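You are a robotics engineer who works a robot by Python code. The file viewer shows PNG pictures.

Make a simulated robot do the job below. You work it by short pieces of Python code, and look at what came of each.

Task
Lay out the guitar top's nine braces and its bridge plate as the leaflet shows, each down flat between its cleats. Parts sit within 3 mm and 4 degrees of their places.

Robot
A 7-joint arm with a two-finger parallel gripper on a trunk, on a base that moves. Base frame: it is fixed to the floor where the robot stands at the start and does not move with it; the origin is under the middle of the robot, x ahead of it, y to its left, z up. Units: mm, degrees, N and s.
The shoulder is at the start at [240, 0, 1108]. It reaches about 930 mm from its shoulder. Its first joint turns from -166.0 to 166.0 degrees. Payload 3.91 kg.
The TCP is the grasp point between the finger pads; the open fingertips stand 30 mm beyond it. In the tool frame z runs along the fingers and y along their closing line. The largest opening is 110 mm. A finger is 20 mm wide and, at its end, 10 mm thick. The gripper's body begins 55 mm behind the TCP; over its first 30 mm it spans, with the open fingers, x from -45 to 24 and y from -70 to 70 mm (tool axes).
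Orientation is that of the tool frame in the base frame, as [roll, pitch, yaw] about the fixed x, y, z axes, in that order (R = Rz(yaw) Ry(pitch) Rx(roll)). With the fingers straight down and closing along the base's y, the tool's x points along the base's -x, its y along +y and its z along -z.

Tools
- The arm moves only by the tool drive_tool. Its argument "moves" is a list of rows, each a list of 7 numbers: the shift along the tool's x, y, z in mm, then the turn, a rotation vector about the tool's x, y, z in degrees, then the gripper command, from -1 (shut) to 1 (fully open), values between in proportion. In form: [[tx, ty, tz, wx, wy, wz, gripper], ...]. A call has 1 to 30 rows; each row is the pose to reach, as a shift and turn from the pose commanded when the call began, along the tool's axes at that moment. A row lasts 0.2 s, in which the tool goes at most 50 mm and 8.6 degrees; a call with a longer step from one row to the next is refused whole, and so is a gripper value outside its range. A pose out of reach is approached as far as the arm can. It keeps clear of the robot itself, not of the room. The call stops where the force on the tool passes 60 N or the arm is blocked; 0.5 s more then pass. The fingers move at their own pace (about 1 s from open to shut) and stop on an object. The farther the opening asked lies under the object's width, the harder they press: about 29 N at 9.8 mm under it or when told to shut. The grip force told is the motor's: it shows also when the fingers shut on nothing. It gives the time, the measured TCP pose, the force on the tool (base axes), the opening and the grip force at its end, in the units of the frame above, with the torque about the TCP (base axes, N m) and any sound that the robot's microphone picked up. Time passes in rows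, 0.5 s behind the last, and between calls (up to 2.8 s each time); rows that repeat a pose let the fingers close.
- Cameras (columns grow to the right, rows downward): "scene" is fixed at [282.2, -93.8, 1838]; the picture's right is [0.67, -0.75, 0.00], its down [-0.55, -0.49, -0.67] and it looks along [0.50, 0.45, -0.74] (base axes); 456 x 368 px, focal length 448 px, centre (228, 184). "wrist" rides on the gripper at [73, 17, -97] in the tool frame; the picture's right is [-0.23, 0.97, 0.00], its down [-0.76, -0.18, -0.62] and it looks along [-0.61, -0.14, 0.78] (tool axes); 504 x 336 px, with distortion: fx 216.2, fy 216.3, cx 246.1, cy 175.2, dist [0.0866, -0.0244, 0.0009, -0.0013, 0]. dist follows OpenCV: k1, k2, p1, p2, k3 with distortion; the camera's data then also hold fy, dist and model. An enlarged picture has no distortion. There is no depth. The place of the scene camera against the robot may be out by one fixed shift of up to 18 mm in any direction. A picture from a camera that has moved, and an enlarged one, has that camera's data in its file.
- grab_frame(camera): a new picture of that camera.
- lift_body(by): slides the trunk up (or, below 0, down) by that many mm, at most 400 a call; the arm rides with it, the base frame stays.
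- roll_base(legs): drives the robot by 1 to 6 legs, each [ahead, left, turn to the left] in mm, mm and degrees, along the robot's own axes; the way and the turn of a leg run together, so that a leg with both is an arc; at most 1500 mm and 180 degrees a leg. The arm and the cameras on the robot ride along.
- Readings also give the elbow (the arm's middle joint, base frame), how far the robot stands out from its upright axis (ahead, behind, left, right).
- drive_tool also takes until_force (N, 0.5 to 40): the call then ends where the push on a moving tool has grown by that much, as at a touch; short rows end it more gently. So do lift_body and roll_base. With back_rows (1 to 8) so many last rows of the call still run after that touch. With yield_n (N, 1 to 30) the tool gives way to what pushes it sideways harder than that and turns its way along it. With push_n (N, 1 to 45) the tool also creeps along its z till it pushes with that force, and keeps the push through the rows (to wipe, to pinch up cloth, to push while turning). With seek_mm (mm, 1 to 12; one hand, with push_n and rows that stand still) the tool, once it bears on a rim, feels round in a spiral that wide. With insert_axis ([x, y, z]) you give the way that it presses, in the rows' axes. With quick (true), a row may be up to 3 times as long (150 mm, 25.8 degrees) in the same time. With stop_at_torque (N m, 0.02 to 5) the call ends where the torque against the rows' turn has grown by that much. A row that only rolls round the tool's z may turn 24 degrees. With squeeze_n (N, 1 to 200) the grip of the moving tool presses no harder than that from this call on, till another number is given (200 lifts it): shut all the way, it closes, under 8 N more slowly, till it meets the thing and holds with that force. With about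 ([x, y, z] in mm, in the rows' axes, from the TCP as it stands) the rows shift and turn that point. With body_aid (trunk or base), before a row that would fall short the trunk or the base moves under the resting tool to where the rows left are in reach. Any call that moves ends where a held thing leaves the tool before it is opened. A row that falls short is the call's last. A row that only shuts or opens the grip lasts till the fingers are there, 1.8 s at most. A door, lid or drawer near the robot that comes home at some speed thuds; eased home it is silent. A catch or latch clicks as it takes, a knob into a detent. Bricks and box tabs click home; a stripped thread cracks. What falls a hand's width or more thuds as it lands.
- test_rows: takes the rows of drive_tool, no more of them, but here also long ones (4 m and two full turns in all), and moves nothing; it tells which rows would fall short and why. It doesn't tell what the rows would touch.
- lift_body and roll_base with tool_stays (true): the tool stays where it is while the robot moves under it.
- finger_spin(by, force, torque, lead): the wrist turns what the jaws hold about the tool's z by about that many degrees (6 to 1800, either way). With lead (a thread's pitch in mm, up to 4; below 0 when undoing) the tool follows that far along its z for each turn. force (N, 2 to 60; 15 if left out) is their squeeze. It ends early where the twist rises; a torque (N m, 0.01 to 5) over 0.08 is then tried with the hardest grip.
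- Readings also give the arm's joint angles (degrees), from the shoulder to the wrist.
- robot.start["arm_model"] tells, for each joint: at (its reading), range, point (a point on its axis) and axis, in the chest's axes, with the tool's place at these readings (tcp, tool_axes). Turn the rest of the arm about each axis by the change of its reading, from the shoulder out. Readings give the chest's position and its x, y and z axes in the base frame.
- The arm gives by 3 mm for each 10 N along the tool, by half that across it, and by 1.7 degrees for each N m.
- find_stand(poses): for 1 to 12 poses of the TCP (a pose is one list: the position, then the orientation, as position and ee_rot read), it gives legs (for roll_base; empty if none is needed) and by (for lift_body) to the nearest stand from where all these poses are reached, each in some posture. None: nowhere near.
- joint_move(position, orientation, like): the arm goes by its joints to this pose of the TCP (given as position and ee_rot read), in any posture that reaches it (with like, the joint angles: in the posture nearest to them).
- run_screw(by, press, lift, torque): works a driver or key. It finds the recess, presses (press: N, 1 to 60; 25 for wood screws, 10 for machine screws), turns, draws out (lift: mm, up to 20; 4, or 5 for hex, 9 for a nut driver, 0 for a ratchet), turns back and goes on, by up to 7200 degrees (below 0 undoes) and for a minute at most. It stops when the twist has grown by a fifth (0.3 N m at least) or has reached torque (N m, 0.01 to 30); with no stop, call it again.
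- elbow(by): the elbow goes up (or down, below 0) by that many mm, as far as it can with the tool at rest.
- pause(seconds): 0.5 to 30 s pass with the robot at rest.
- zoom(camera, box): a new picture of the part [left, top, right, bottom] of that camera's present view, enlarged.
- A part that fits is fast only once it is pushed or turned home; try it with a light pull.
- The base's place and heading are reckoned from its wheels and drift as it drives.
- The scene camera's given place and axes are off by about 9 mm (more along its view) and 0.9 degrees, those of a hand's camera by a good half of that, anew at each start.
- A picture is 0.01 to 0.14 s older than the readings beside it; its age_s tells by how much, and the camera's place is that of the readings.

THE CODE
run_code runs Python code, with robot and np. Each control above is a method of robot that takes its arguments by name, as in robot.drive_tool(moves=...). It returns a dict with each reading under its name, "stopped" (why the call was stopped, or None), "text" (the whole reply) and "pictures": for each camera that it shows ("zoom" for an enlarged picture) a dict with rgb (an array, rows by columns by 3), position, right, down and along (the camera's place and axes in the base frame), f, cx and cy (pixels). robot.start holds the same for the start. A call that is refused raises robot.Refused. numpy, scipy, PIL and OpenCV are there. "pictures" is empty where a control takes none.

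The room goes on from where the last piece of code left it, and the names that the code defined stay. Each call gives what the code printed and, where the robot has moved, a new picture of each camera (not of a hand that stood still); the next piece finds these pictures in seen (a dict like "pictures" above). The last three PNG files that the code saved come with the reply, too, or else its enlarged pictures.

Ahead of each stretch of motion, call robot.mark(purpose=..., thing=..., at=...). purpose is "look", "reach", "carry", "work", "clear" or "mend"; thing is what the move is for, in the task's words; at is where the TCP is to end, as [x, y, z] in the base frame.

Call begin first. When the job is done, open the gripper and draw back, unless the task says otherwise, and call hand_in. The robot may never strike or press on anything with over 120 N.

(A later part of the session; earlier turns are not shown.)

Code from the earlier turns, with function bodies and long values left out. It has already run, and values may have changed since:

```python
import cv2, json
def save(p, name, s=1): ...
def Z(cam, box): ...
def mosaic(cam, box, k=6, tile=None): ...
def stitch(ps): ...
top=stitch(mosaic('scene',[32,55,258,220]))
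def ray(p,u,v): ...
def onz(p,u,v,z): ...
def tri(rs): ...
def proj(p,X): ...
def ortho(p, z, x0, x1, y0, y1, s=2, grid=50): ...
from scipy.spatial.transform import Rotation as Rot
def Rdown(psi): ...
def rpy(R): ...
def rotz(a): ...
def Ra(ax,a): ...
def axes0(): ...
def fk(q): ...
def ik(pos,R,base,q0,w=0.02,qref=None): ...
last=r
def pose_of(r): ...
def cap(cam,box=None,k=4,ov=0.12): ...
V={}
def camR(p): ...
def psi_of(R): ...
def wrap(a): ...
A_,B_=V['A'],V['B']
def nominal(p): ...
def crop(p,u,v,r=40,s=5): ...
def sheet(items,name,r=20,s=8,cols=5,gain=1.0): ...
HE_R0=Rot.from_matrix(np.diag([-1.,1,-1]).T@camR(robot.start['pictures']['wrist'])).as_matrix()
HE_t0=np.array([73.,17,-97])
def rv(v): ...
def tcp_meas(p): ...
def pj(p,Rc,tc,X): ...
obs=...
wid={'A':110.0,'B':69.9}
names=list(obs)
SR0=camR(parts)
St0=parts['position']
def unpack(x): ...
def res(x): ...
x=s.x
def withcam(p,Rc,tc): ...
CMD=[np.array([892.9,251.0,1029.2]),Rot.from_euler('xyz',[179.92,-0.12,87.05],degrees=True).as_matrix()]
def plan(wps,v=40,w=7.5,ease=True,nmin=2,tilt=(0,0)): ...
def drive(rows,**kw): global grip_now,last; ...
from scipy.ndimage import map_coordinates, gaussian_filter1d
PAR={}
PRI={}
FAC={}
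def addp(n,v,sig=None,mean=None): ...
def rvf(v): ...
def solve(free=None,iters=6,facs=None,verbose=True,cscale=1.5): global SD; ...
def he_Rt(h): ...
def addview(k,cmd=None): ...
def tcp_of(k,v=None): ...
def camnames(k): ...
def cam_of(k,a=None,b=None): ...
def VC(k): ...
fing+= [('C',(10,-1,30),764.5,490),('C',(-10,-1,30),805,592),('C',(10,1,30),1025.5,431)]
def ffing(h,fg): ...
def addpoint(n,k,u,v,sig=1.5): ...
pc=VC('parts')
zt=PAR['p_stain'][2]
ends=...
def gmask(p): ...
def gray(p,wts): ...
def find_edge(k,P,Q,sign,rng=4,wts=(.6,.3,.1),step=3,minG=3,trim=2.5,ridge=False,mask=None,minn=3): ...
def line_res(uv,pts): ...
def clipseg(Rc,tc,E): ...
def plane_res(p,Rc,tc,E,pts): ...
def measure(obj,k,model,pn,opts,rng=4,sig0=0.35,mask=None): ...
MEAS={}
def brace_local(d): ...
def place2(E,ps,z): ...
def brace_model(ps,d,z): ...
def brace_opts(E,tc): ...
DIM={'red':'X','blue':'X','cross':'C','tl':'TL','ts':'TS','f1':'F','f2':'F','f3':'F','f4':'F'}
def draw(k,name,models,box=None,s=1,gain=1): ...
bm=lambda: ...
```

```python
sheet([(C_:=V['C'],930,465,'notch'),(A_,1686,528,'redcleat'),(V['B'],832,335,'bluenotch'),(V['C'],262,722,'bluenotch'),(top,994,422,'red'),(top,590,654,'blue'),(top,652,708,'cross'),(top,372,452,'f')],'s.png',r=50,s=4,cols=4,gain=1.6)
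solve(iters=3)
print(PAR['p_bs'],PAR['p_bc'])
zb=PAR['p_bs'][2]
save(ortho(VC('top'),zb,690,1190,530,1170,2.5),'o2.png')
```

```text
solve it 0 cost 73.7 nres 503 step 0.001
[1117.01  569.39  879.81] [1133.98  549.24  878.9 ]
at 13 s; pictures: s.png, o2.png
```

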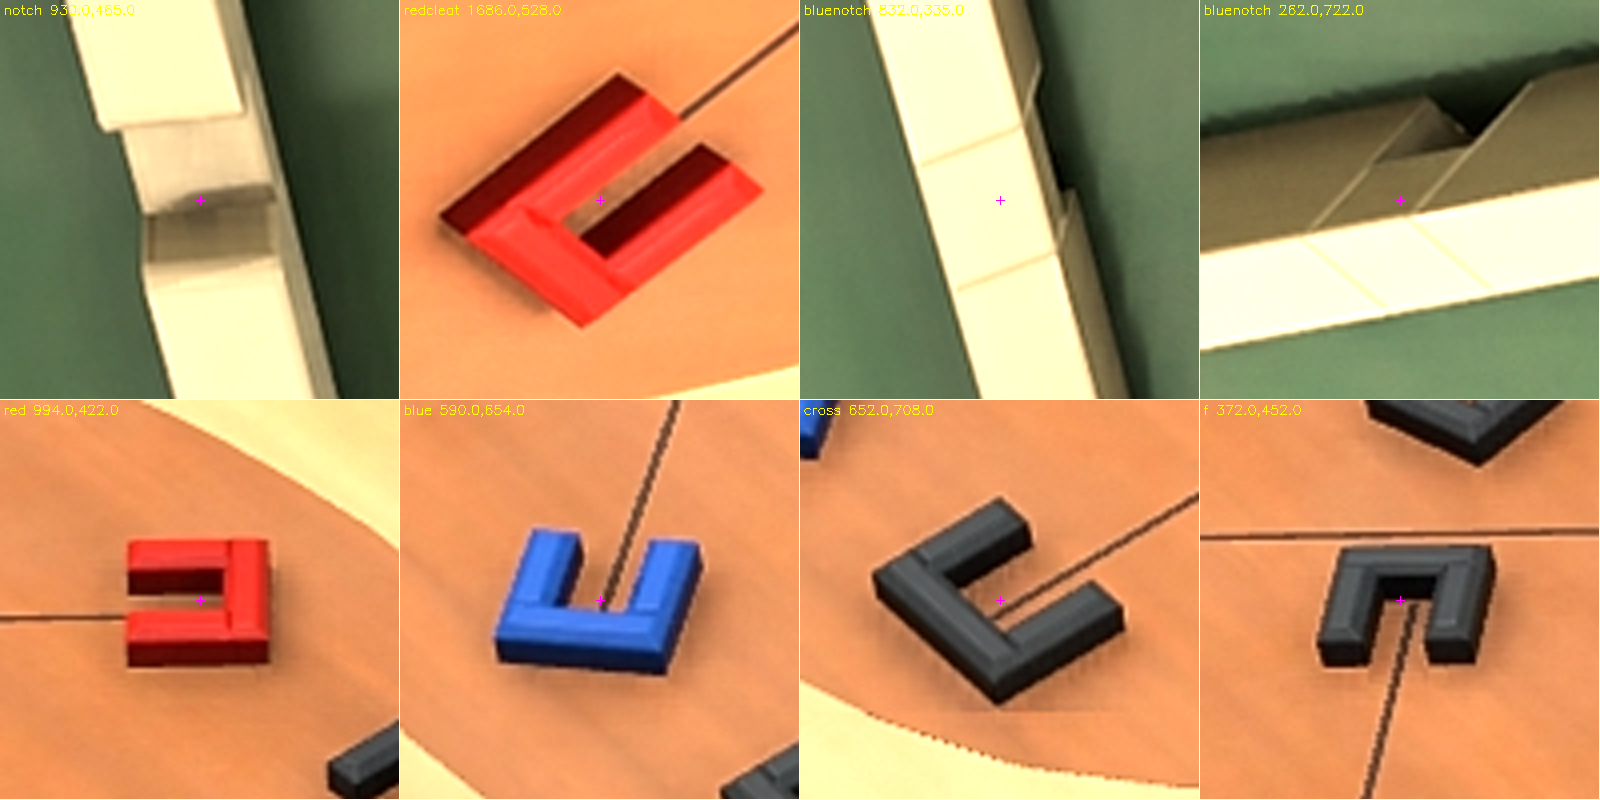

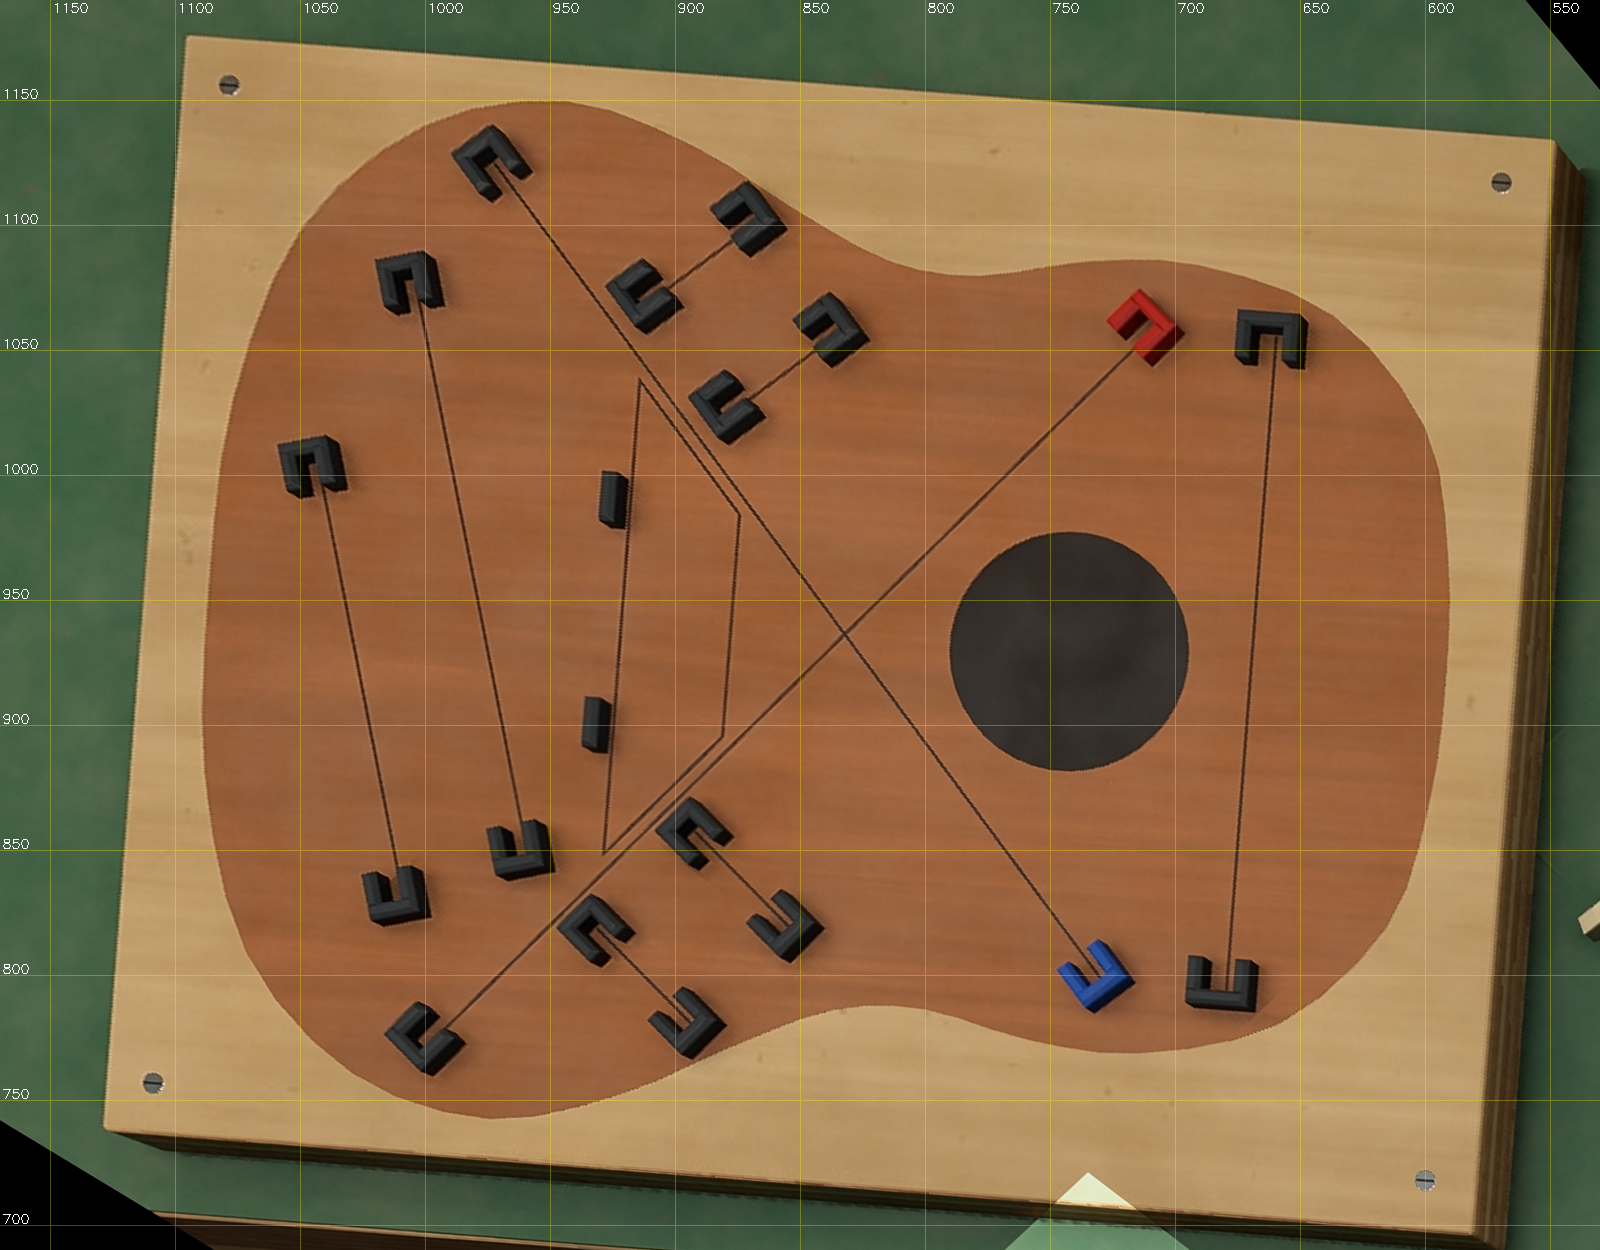

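```python
from scipy.spatial import ConvexHull
SL={'red':('X',916.0,852.8,134.5),'blue':('X',959.5,849.8,36.65),'cross':('C',922.4,669.5,-4.1),'tl':('TL',960.5,981.1,11.3),'ts':('TS',914.4,1025.4,11.4),
    'fa':('F',1084.6,889.4,126.7),'fb':('F',1040.6,857,126.7),'fc':('F',836.8,871.2,44.5),'fd':('F',796.8,910.4,44.5)}
for n,v in SL.items(): addp('s_'+n,v[1:],[10,10,5])
addp('zb',[zb],10)
addp('cl',[0.7,0.7,6,15,5,2,2],[.7,.7,1,3,1.5,1,1])  # side gap, end gap, wall, arm length, upright height, chamfer w, chamfer h
def prism(a0,a1,b0,b1,c,along):
    hv,cw,ch=c[4:7]
    sec=[(b0,0),(b1,0),(b1,hv),(b1-cw,hv+ch),(b0+cw,hv+ch),(b0,hv)]
    return [[a,b,z] if along else [b,a,z] for a in (a0,a1) for b,z in sec]
def cleat_verts(ps,d,c,z):
    L,w=d[0]/2+c[1],d[1]/2+c[0]; t=c[2]; out=[]
    for s_ in (1,-1):
        for q in (prism(L-c[3],L+t/2,w,w+t,c,True),prism(L-c[3],L+t/2,-w-t,-w,c,True),prism(-w-t,w+t,L,L+t,c,False)):
            out.append(np.array(q)*[s_,1,1])
    return place2(np.array(out),ps,z[0])
def measure_sil(obj,k,vfun,pn,wts_list,rng,occl=(),sig0=0.4,mask=None):
    Rc,tc=cam_of(k); Vv=vfun(*[PAR[n] for n in pn]); p=V[k]; H,W=p['rgb'].shape[:2]
    hulls=[]
    for vv in list(Vv)+list(occl):
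        if ((vv-tc)@Rc[:,2]).min()<30: hulls.append(None); continue
        uv=pj(p,Rc,tc,vv); h=ConvexHull(uv); hulls.append((uv,h))
    pairs=[];opts=[];ms=[]
    for i in range(len(Vv)):
        if hulls[i] is None: continue
        uv,h=hulls[i]
        if uv[:,0].max()<0 or uv[:,0].min()>W or uv[:,1].max()<0 or uv[:,1].min()>H: continue
        vs=h.vertices
        for a,b in zip(vs,np.roll(vs,-1)):
            P,Q=uv[a],uv[b]; L=np.linalg.norm(Q-P)
            if L<7: continue
            d=(Q-P)/L; n=np.array([-d[1],d[0]])  # inward
            ts=np.arange(0,L,1.); ok=np.ones(len(ts),bool)
            for of in (1.0,4.0):
                S=P+np.outer(ts,d)-n*of
                for j,hh in enumerate(hulls):
                    if j!=i and hh is not None: ok&=~((S@hh[1].equations[:,:2].T+hh[1].equations[:,2]).max(1)<(0.3 if j<len(Vv) else 2.5))
            if ok.sum()<7: continue
            e=np.flatnonzero(np.diff(np.r_[0,ok,0])); e=e.reshape(-1,2); s0,s1=e[np.argmax(e[:,1]-e[:,0])]
            m=find_edge(k,P+d*s0,P+d*(s1-1),-1,rng=rng,wts=wts_list[i],trim=2,minG=3,mask=mask)
            if m is not None:
                bottom=(a%6<2 and b%6<2)
                pairs.append((i,a,b)); ms.append((len(ms),m[0],np.hypot(sig0*(1.5 if bottom else 1),0.8/np.sqrt(m[1]))))
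    FAC.pop((obj,k),None); MEAS[(obj,k)]=ms
    if not ms: return 0
    pr=np.array(pairs); pts=np.array([m[1] for m in ms]); sg=np.array([m[2] for m in ms])
    def fn(a,b,*ps):
        Rc,tc=cam_of(k,a,b); Y=(vfun(*ps)-tc)@Rc; n=np.cross(Y[pr[:,0],pr[:,1]],Y[pr[:,0],pr[:,2]])
        return (((pts[:,:,0]-p['cx'])*n[:,None,0]+(pts[:,:,1]-p['cy'])*n[:,None,1]+p['f']*n[:,None,2])/(np.hypot(n[:,0],n[:,1])*sg)[:,None]).ravel()
    FAC[(obj,k)]=(fn,camnames(k)+pn); return len(ms)
def line_model(ps,d,z):
    L=d[0]/2-17; n=max(1,int(round(d[0]/100))); us=np.linspace(-L,L,n+1)
    return place2(np.array([[[us[i],0,0],[us[i+1],0,0]] for i in range(n)]),ps,z[0])
o2=lambda u,v:[1190-v/2.5,1170-u/2.5]
addp('plo',np.ravel([o2(640,380),o2(740,515),o2(723,737),o2(603,854)]),5)
addp('brd',np.ravel([o2(187,36),o2(1553,139),o2(1472,1234),o2(104,1127)]),5)
addp('hole',[*o2(1069,651),47.8],5)
def poly_model(c,z):
    P=np.c_[c.reshape(-1,2),np.full(len(c)//2,z[0])]; return np.stack([P,np.roll(P,-1,0)],1)
addp('dzb',[0.],0.7)
def brd_model(c,z,dz): return poly_model(c,z+dz)
def hole_model(c,z):
    a=np.radians(np.arange(0,360,10)); P=np.c_[c[0]+c[2]*np.cos(a),c[1]+c[2]*np.sin(a),np.full(len(a),z[0])]; return np.stack([P,np.roll(P,-1,0)],1)
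PLACED={}
def brace_hull(ps,d,z):
    L,w,h,e,tl=d[:5]
    return place2(np.array([[u,v,zz] for v in (-w/2,w/2) for u,zz in ((-L/2,0),(L/2,0),(L/2,e),(L/2-tl,h),(-L/2+tl,h),(-L/2,e))]),ps,z)
def occl_mask(k,occl,dil=4):
    p=V[k]; Rc,tc=cam_of(k); m=np.zeros(p['rgb'].shape[:2],np.uint8)
    for vv in occl:
        z=(vv-tc)@Rc[:,2]
        if z.max()<30: continue
        pts=list(vv[z>=30])+[a+(b-a)*(30-za)/(zb_-za) for a,za in zip(vv,z) for b,zb_ in zip(vv,z) if za<30<zb_]
        cv2.fillConvexPoly(m,cv2.convexHull(np.int32(np.clip(pj(p,Rc,tc,np.array(pts)),-3e4,3e4))),1)
    m=cv2.dilate(m,np.ones((2*dil+1,2*dil+1),np.uint8))
    g=gmask(p)&(m==0)
    if 'xmask' in p: g&=p['xmask']
    return g
def measure_board(k,rng,occl=()):
    occl=list(occl); m=occl_mask(k,occl,int(rng)+2); cnt=0
    for n,v in SL.items():
        wl=[(1,0,0)]*6
        if n=='red': wl=[(1,0,0)]*3+[(0,1,0)]*3
        cnt+=measure_sil('cl_'+n,k,cleat_verts,['s_'+n,'d_'+v[0],'cl','zb'],wl,rng,mask=m)
    allc=[vv for n,v in SL.items() for vv in cleat_verts(PAR['s_'+n],PAR['d_'+v[0]],PAR['cl'],PAR['zb'])]
    m2=m&occl_mask(k,allc,3); Rc,tc=cam_of(k); wpx=0.9*V[k]['f']/np.linalg.norm(tc-[*tc[:2],PAR['zb'][0]])*(0.6 if V[k].get('cam')!='wrist' else .8)
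    rd=max(0.9,wpx/2.5)
    for n,v in SL.items():
        if n in PLACED: FAC.pop(('ln_'+n,k),None); continue
        cnt+=measure('ln_'+n,k,line_model,['s_'+n,'d_'+v[0],'zb'],[dict(sign=0,ridge=rd,wts=(1,0,0),minG=2)]*4,rng=min(rng,4) if V[k].get('cam')!='wrist' else rng,sig0=0.25,mask=m2)
    if 'plate' not in PLACED: cnt+=measure('plo',k,poly_model,['plo','zb'],[dict(sign=0,ridge=rd,wts=(1,0,0),trim=6,minG=2)]*4,rng=min(rng,3) if V[k].get('cam')!='wrist' else rng,sig0=0.25,mask=m2)
    cnt+=measure('hole',k,hole_model,['hole','zb'],[dict(sign=1,wts=(1,0,0),sig=2,trim=1)]*36,rng=rng,mask=m2)
    cnt+=measure('brd',k,brd_model,['brd','zb','dzb'],[dict(sign=1,wts=(1,0,0),sig=2)]*4,rng=rng,mask=m2)
    return cnt
def cleat_edges(n):
    Vv=cleat_verts(PAR['s_'+n],PAR['d_'+SL[n][0]],PAR['cl'],PAR['zb']); E=[]
    for vv in Vv:
        for i in range(6): E+=[[vv[i],vv[(i+1)%6]],[vv[6+i],vv[6+(i+1)%6]],[vv[i],vv[i+6]]]
    return np.array(E)
fr=['s_'+n for n in SL]+['plo','brd','hole']
for rng in (5,4):
    measure_board('top',rng); solve(free=fr,iters=6)
for rng in (3,2.5):
    measure_board('top',rng); solve(free=fr+['cl'],iters=6)
for rng in (8,4,3):
    measure_board('A',rng); measure_board('top',2.5); solve(iters=5)
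for n in PAR:
    if n[:2] in('d_','s_','v_') or n in('he','sc','zt','zb','dzb','cl','plo','brd','hole','b_red'): print(n,PAR[n],SD.get(n))
draw('top','dT.png',[],box=(150,120,1130,780),s=1.8,gain=1.3); draw('A','dA.png',[cleat_edges('red')],box=(1250,0,1927,760),s=1.6);
```

```text
solve it 5 cost 699.3 nres 442 step 0.029
solve it 5 cost 728.2 nres 450 step 0.053
solve it 3 cost 12.0 nres 434 step 0.001
solve it 2 cost 6.9 nres 356 step 0.001
solve it 4 cost 89.1 nres 921 step 0.013
solve it 4 cost 89.4 nres 923 step 0.014
solve it 4 cost 89.3 nres 923 step 0.014
he [-9.25  2.69  2.34  0.29  0.14  0.3 ] [0.28 0.21 1.06 0.08 0.08 0.06]
sc [ 13.93  -7.77 -24.95   0.18   0.1   -0.95] [1.19 1.07 1.62 0.03 0.05 0.05]
v_A [-0.03  0.34 -0.25  0.02 -0.05 -0.02] [0.44 0.43 0.38 0.07 0.08 0.06]
v_B [-0.4  -0.42  0.33  0.05 -0.03  0.01] [0.37 0.39 0.37 0.08 0.07 0.06]
v_C [ 0.38  0.09 -0.04  0.03 -0.03 -0.05] [0.46 0.52 0.38 0.08 0.09 0.06]
zt [860.52] [1.15]
d_X [410.2    8.08  15.19   5.22  64.54] [0.6  0.04 0.13 0.16 1.44]
d_C [264.23  12.21  15.1    5.12  50.38] [0.42 0.06 0.15 0.16 0.78]
d_TL [236.79   7.14  13.13   5.13  50.38] [0.4  0.06 0.14 0.17 0.87]
d_TS [180.54   7.12  12.99   5.08  50.25] [0.3  0.07 0.25 0.22 1.31]
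d_F [58.09  7.08 11.1   5.17 17.58] [0.11 0.03 0.12 0.12 0.28]
b_red [919.1   37.14  -3.92] [0.48 0.5  0.07]
s_red [915.41 853.51 134.64] [0.82 0.93 0.08]
s_blue [960.6  850.06  36.63] [0.83 0.93 0.08]
s_cross [924.08 669.61  -4.4 ] [0.64 0.69 0.08]
s_tl [961.99 981.22  11.07] [0.99 1.11 0.09]
s_ts [ 916.17 1025.33   11.05] [1.02 1.17 0.11]
s_fa [1085.05  888.89  126.64] [0.93 1.01 0.35]
s_fb [1040.87  856.07  126.63] [0.87 0.96 0.33]
s_fc [837.   871.7   44.64] [0.84 0.96 0.18]
s_fd [798.33 910.89  44.67] [0.88 1.02 0.18]
zb [879.79] [1.2]
cl [ 0.42  0.43  5.83 12.99  4.47  1.84  1.71] [0.06 0.1  0.09 0.12 0.11 0.68 0.56]
plo [1037.99  914.03  984.38  874.22  895.55  881.03  848.6   928.55] [1.07 1.06 1.02 1.   1.04 1.02 1.07 1.08]
brd [1176.38 1095.75 1134.59  548.11  696.07  580.69  738.05 1129.16] [1.43 1.71 0.89 0.71 0.78 0.76 1.27 1.66]
hole [929.6 742.3  48. ] [0.69 0.79 0.09]
dzb [-0.32] [0.57]
at 13 s; pictures: dT.png, dA.png
```

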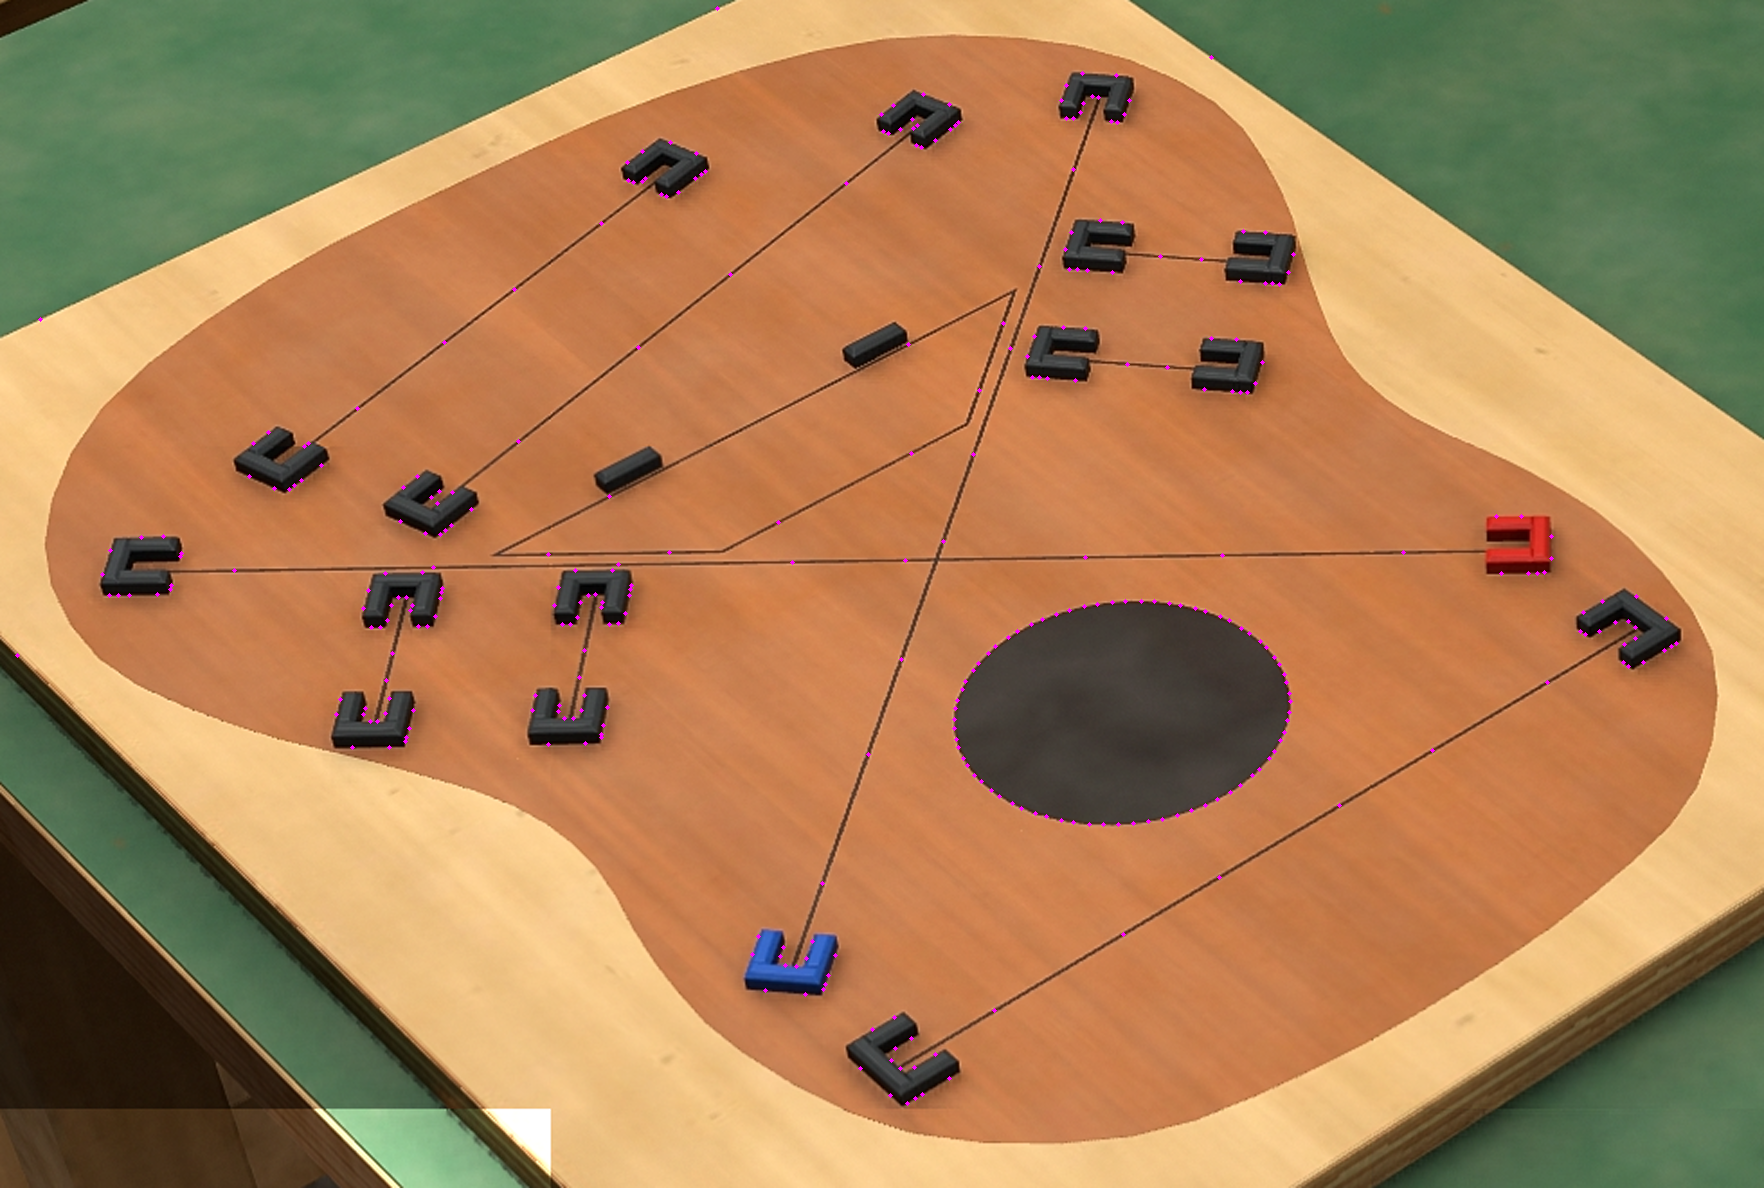

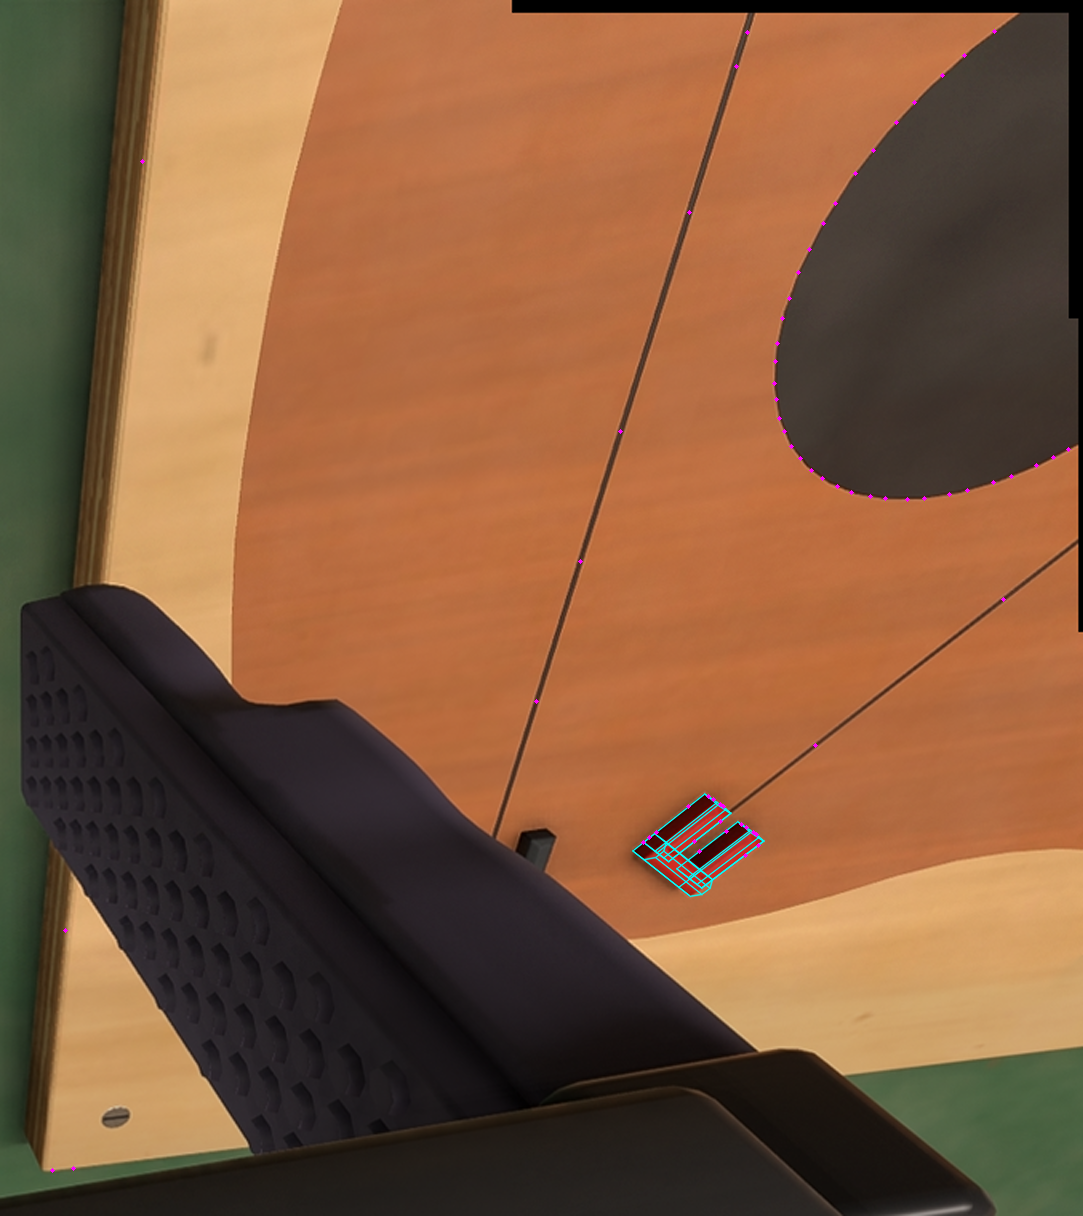

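```python
addp('cl',[*PAR['cl'],7.0,0],[.7,.7,1,3,1.5,1,1,2,1],[0.5,0.5,6,13,4.5,2,2,6.5,0])
def cleat_verts(ps,d,c,z):
    L,w=d[0]/2+c[1],d[1]/2+c[0]; t=c[2]; out=[]
    for s_ in (1,-1):
        for q in (prism(L-c[3],L+t/2,w,w+t,c,True),prism(L-c[3],L+t/2,-w-t,-w,c,True),prism(-w-t-c[8],w+t+c[8],L,L+c[7],c,False)):
            out.append(np.array(q)*[s_,1,1])
    return place2(np.array(out),ps,z[0])
for rng in (4,3,2.5):
    measure_board('A',rng+1); measure_board('top',rng); solve(iters=5)
print(PAR['cl'],SD['cl'])
for n in SL: print(n,PAR['s_'+n])
def dcrop(k,X,models,r=45,s=5,gain=1.4):
    uv=pj(V[k],*cam_of(k),X)[0]; im=draw(k,None,models,box=(uv[0]-r,uv[1]-r,uv[0]+r,uv[1]+r),s=s,gain=gain)
    out=np.zeros((2*r*s,2*r*s,3),np.uint8); im=im[:2*r*s,:2*r*s]; out[:im.shape[0],:im.shape[1]]=im; return out
def slot_end(n,sg):
    ps=PAR['s_'+n]; L=PAR['d_'+SL[n][0]][0]/2-4; return np.array([ps[0]+sg*L*np.cos(np.radians(ps[2])),ps[1]+sg*L*np.sin(np.radians(ps[2])),PAR['zb'][0]+3])
ims=[dcrop('A',slot_end('red',-1),[cleat_edges('red')]),dcrop('top',slot_end('red',-1),[cleat_edges('red')]),dcrop('top',slot_end('blue',-1),[cleat_edges('blue')]),dcrop('top',slot_end('cross',-1),[cleat_edges('cross')]),dcrop('top',slot_end('blue',1),[cleat_edges('blue')]),dcrop('top',slot_end('fc',1),[cleat_edges('fc')])]
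save(np.vstack([np.hstack(ims[:3]),np.hstack(ims[3:])]),'s.png')
# notch and band positions along the X braces
def loc(n,k,u,v,dz):
    X=onz(VC(k),u,v,PAR['zt'][0]+dz); ps=PAR['b_'+n]; return (rotz(-ps[2])@(X-[ps[0],ps[1],0]))[:2]
h=PAR['d_X'][2]
print('red notch top',[loc('red','C',930-50+a/4,465-50+b/4,h) for a,b in ((105,131),(243,113),(145,288),(280,255))])
print('red band',[loc('red','C',a,b,h) for a,b in ((977.5,708),(1004.5,704),(997,781),(1022,777))])
print('blue notch',[loc('blue','B',832-50+(a-800)/4,335-50+b/4,h) for a,b in ((921,165),(1022,126),(957,290),(1057,251))])
print('blue band',[loc('blue','B',a,b,h) for a,b in ((880,567),(903,563),(902,639),(923,635))])
a,b=PAR['s_red'],PAR['s_blue']; da=rotz(a[2])[:2,0]; db=rotz(b[2])[:2,0]; print('crossing at',np.linalg.solve(np.c_[da,-db],b[:2]-a[:2]))
```

```text
solve it 4 cost 89.4 nres 925 step 0.014
solve it 4 cost 89.3 nres 923 step 0.014
solve it 4 cost 89.2 nres 921 step 0.014
[ 0.42  0.43  5.84 12.98  4.46  1.83  1.71  5.83 -0.  ] [0.07 0.13 0.1  0.16 0.12 0.64 0.54 0.15 0.1 ]
red [915.41 853.5  134.64]
blue [960.6  850.05  36.62]
cross [924.08 669.6   -4.4 ]
tl [961.99 981.21  11.07]
ts [ 916.17 1025.32   11.05]
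fa [1085.04  888.88  126.64]
fb [1040.87  856.06  126.63]
fc [836.99 871.69  44.64]
fd [798.32 910.88  44.67]
red notch top [array([-24.59,   3.82]), array([-25.34,  -4.05]), array([-34.54,   3.99]), array([-34.32,  -4.16])]
red band [array([-104.8 ,    3.83]), array([-105.11,   -3.88]), array([-134.93,    3.99]), array([-135.01,   -3.71])]
blue notch [array([-25.94,   3.58]), array([-24.85,  -3.98]), array([-34.7 ,   3.58]), array([-33.52,  -4.08])]
blue band [array([-105.06,    4.08]), array([-105.14,   -3.76]), array([-135.38,    3.67]), array([-135.21,   -3.98])]
crossing at [-30.02 -30.02]
at 13 s; pictures: s.png
```

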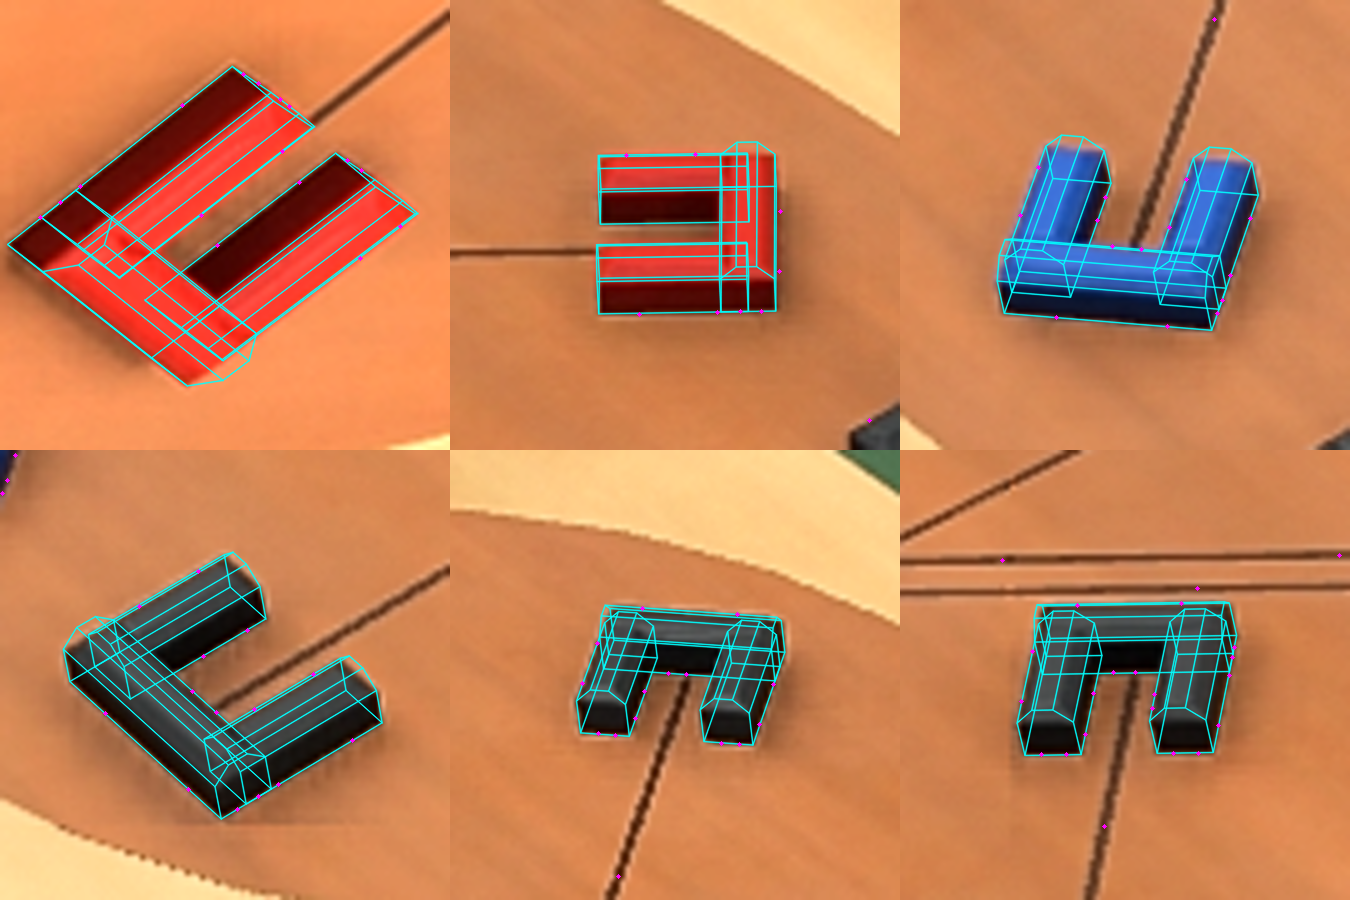

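```python
def prism(a0,a1,b0,b1,c,along):
    hv,cw,ch=c[4:7]
    sec=[(b0,0,0),(b1,0,0),(b1,hv,0),(b1-cw,hv+ch,cw),(b0+cw,hv+ch,cw),(b0,hv,0)]
    return [[a+sg*i,b,z] if along else [b,a+sg*i,z] for a,sg in ((a0,1),(a1,-1)) for b,z,i in sec]
for rng in (3,2.5):
    measure_board('A',rng+1); measure_board('top',rng); solve(iters=5)
print(PAR['cl'],SD['cl'])
def snap(k,kk=4,box=None):
    V[k]=cap('wrist',box=box,k=kk); V[k]['width']=last['width']; addview(k,cmd=(CMD[0].copy(),CMD[1].copy())); return V[k]
def err_now(k):
    t,R=tcp_of(k); return t-CMD[0], Rot.from_matrix(R@CMD[1].T).as_rotvec(degrees=True)
e,er=err_now('C'); print(e,er)
b=PAR['b_red']; g=b[:2]-5*rotz(b[2])[:2,0]
tgt=np.array([*g,PAR['zt'][0]+32.5])-e; print(tgt)
r=drive(plan([(tgt[0],tgt[1],tgt[2]+25,b[2]-er[2],32),(*tgt,b[2]-er[2],30)],v=28))
snap('D'); save(V['D'],'D.png')
```

```text
solve it 4 cost 91.2 nres 963 step 0.014
solve it 4 cost 91.3 nres 963 step 0.014
[ 0.41  0.42  5.85 12.94  4.42  1.77  1.72  5.85 -0.01] [0.06 0.13 0.1  0.13 0.11 0.62 0.53 0.14 0.07]
[-0.05 -0.38  1.48] [0.02 0.14 0.18]
[914.16  37.87 891.54]
rows 5 t 14.6 pos [913.   37.6 894.5] psi -4.20 | read-cmd [-1.16 -0.27  2.96] [-0.29  0.12 -0.1 ]
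   F [-0.1, -0.2, 1.2] T [-0.05, 0.0, 0.03] w 30.5 gf 0.2 q [71.4, 93.1, -103.4, 33.6, -77.3, 85.0, -34.9] chest [410.2, 624.3, 1108.0] stopped None
   ["joints allow a turn about the tool's z of: [210.0, -130.0]"]
at 15 s; pictures: scene, wrist, D.png
```

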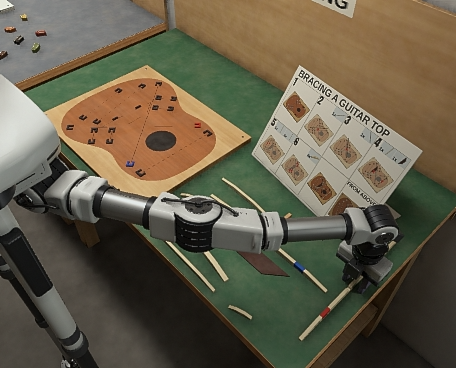

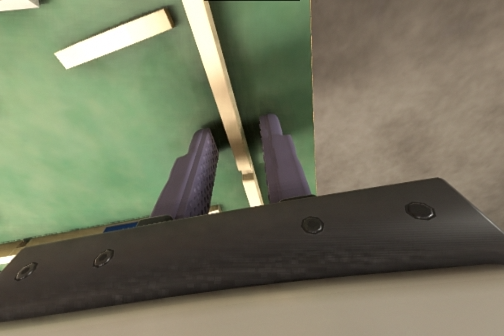

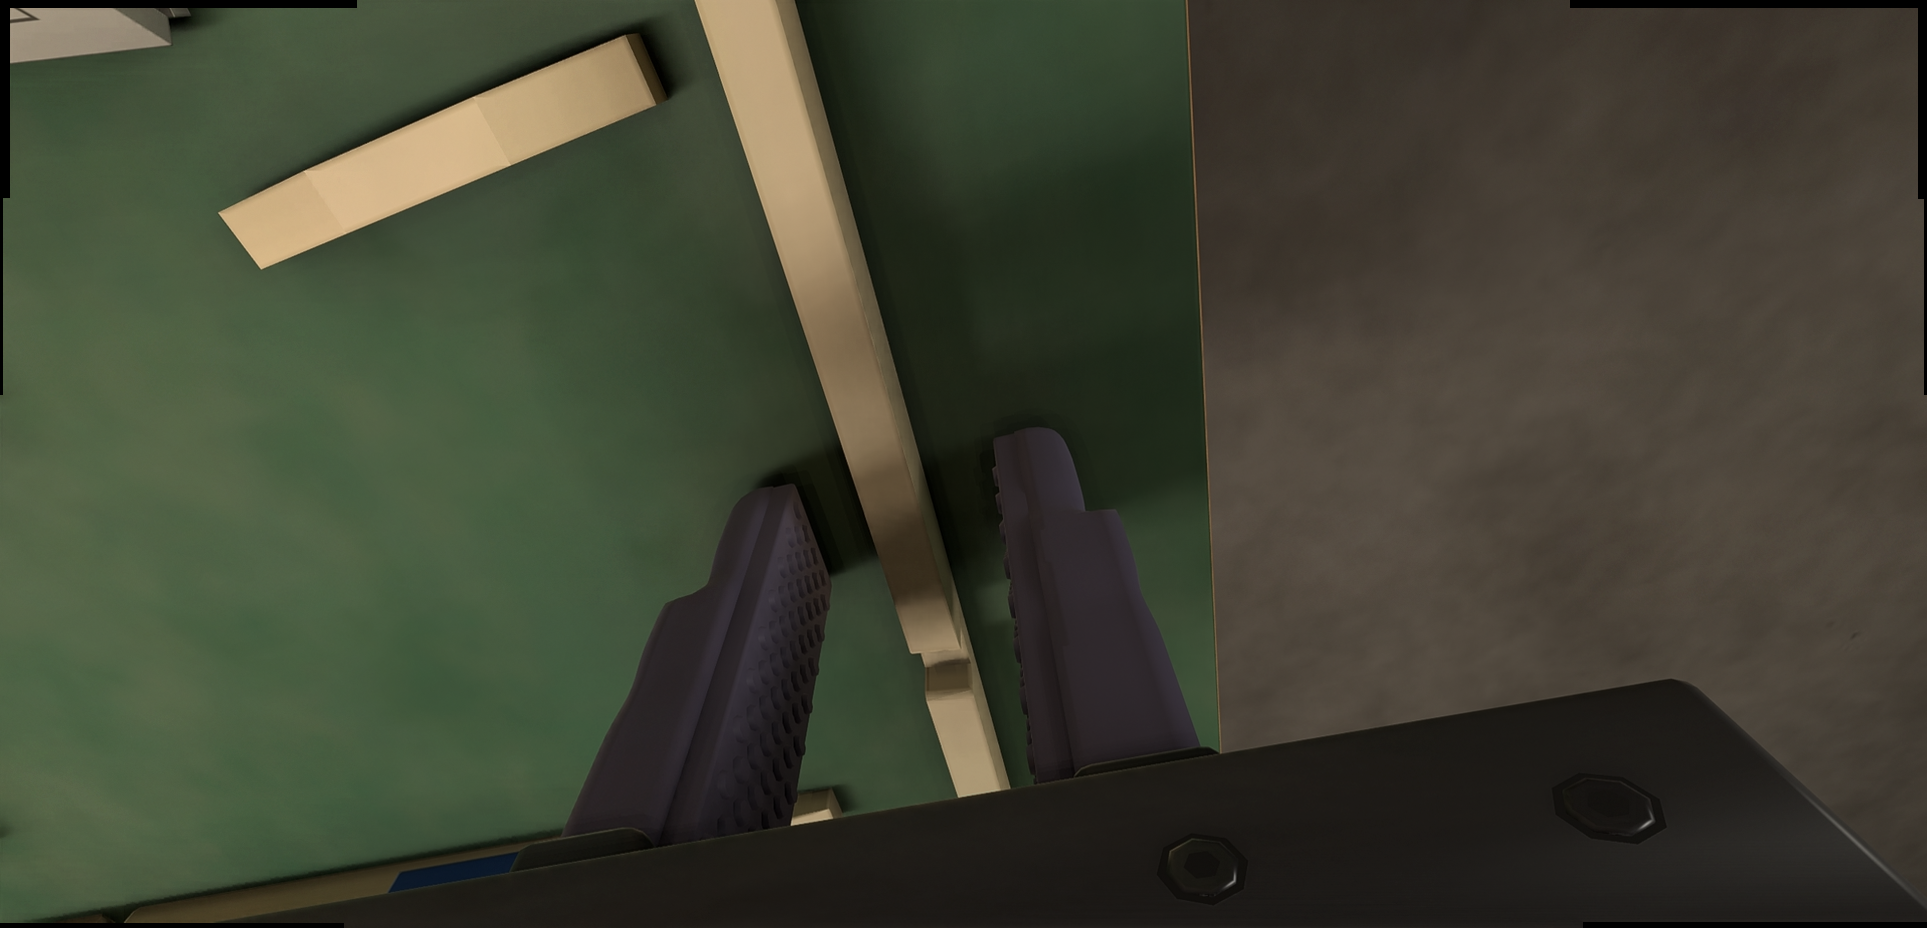

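```python
def cam_tcp(p):
    R2=camR(p)@HE_R0.T; return p['position']-R2@HE_t0,R2
for k in 'CD':
    t,R=cam_tcp(V[k]); print(k,t,rpy(R),V[k]['tcp'][0],rpy(V[k]['tcp'][1]))
g_=robot.grab_frame(camera='wrist'); print(g_['text']); print(seen['wrist']['position'],V['D']['position'],g_['pictures']['wrist']['position'])
def marks_model(ps,d,z,m):
    w,h=d[1]/2,d[2]
    return place2(np.array([[[m[0],w,h],[m[0],-w,h]],[[m[1],w,h],[m[1],-w,h]],[[m[2]+m[4],w,h],[m[2]-m[4],-w,h]]]),ps,z[0])
addp('mk',[-105,-135.1,-25.2,0,0.45],[.5,.5,.7,1,.2])
def meas_parts(k,rng,which=None):
    for n in (which or [n for n in DIM if n not in MOVED]):
        measure(n,k,brace_model,['b_'+n,'d_'+DIM[n],'zt'],brace_opts,rng=rng)
        if n in('red','blue'): measure('mk_'+n,k,marks_model,['b_'+n,'d_X','zt','mk'],[dict(sign=0,wts=(0,1,0),trim=2),dict(sign=0,wts=(0,1,0),trim=2),dict(sign=0,trim=2,minG=1.0,sig=2) if n=='red' and k!='parts' else None],rng=rng)
MOVED=set()
for rng in (12,5,3):
    meas_parts('D',rng)
    if rng<6:
        for k in ('parts','A','B','C'): meas_parts(k,2.5)
    solve(iters=6,free=None if rng<6 else ['v_D'])
for n in ['he','zt','zb','mk','v_C','v_D','b_red','b_f2','fg']: print(n,PAR[n],SD.get(n))
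t,R=tcp_of('D'); print(t,rpy(R),err_now('D'))
def in_hand(n,k):
    t,R=tcp_of(k); b=PAR['b_'+n]; return R.T@(np.array([b[0],b[1],PAR['zt'][0]])-t), R.T@rotz(b[2])
ih=in_hand('red','D'); print(ih[0],rpy(ih[1]))
draw('D','s.png',bm()+[marks_model(PAR['b_red'],PAR['d_X'],PAR['zt'],PAR['mk'])],box=(100,0,1300,900),s=1.2,gain=1.4);
```

```text
C [908.35  35.96 966.55] [179.95   0.13  -3.75] [908.8  35.9 966.5] [180.    0.2  -3.8]
D [912.85  38.35 893.88] [179.53  -0.15  -4.25] [913.   37.6 894.5] [179.7   0.1  -4.2]
taken
[984.2  16.8 991.2] [984.2  16.8 991.2] [984.2  16.8 991.2]
solve it 5 cost 45.6 nres 10 step 0.051
solve it 5 cost 94.0 nres 995 step 0.010
solve it 5 cost 94.1 nres 995 step 0.009
he [-9.2   2.76  2.35  0.27  0.12  0.29] [0.27 0.2  1.06 0.07 0.07 0.05]
zt [860.72] [1.11]
zb [879.98] [1.17]
mk [-104.98 -134.97  -24.83    0.      0.49] [0.14 0.17 0.19 1.   0.13]
v_C [ 0.27  0.28  0.06  0.01 -0.04 -0.04] [0.39 0.38 0.34 0.07 0.09 0.06]
v_D [ 0.15 -0.25 -0.22  0.08  0.03 -0.01] [0.42 0.39 0.45 0.09 0.11 0.06]
b_red [919.08  37.3   -3.92] [0.41 0.37 0.07]
b_f2 [924.15 104.24  87.6 ] [0.35 0.33 0.09]
fg [ 0.78 -0.14 -0.21] [0.13 0.98 0.07]
[913.07  37.73 893.97] [179.69   0.02  -4.24] (array([-1.09, -0.14,  2.43]), array([-0.31,  0.04, -0.14]))
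[ 6.03 -0.2  33.25] [-179.69    0.02   -0.32]
at 15 s; pictures: s.png
```

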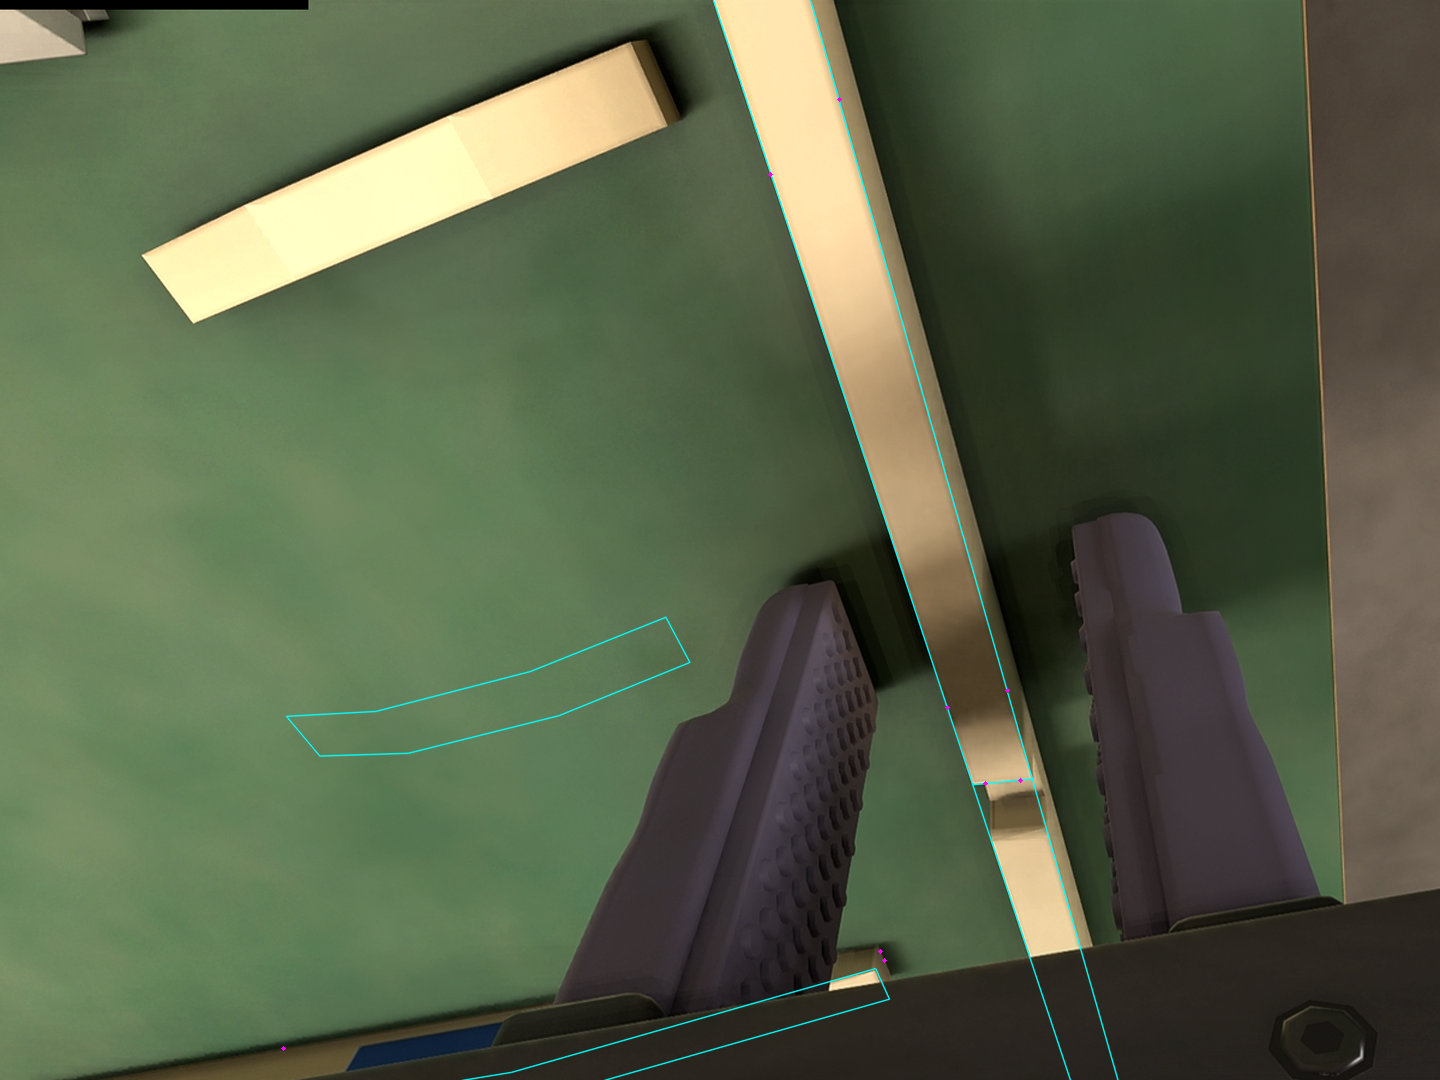

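```python
S1=cap('scene',box=[145,170,410,350],k=6); V['S1']=S1
draw('S1','s1.png',bm(),gain=1.3)
save(ortho(VC('D'),PAR['zt'][0]+8,840,1040,0,220,4,grid=20),'oD.png')
```

```text
at 15 s; pictures: s1.png, oD.png
```

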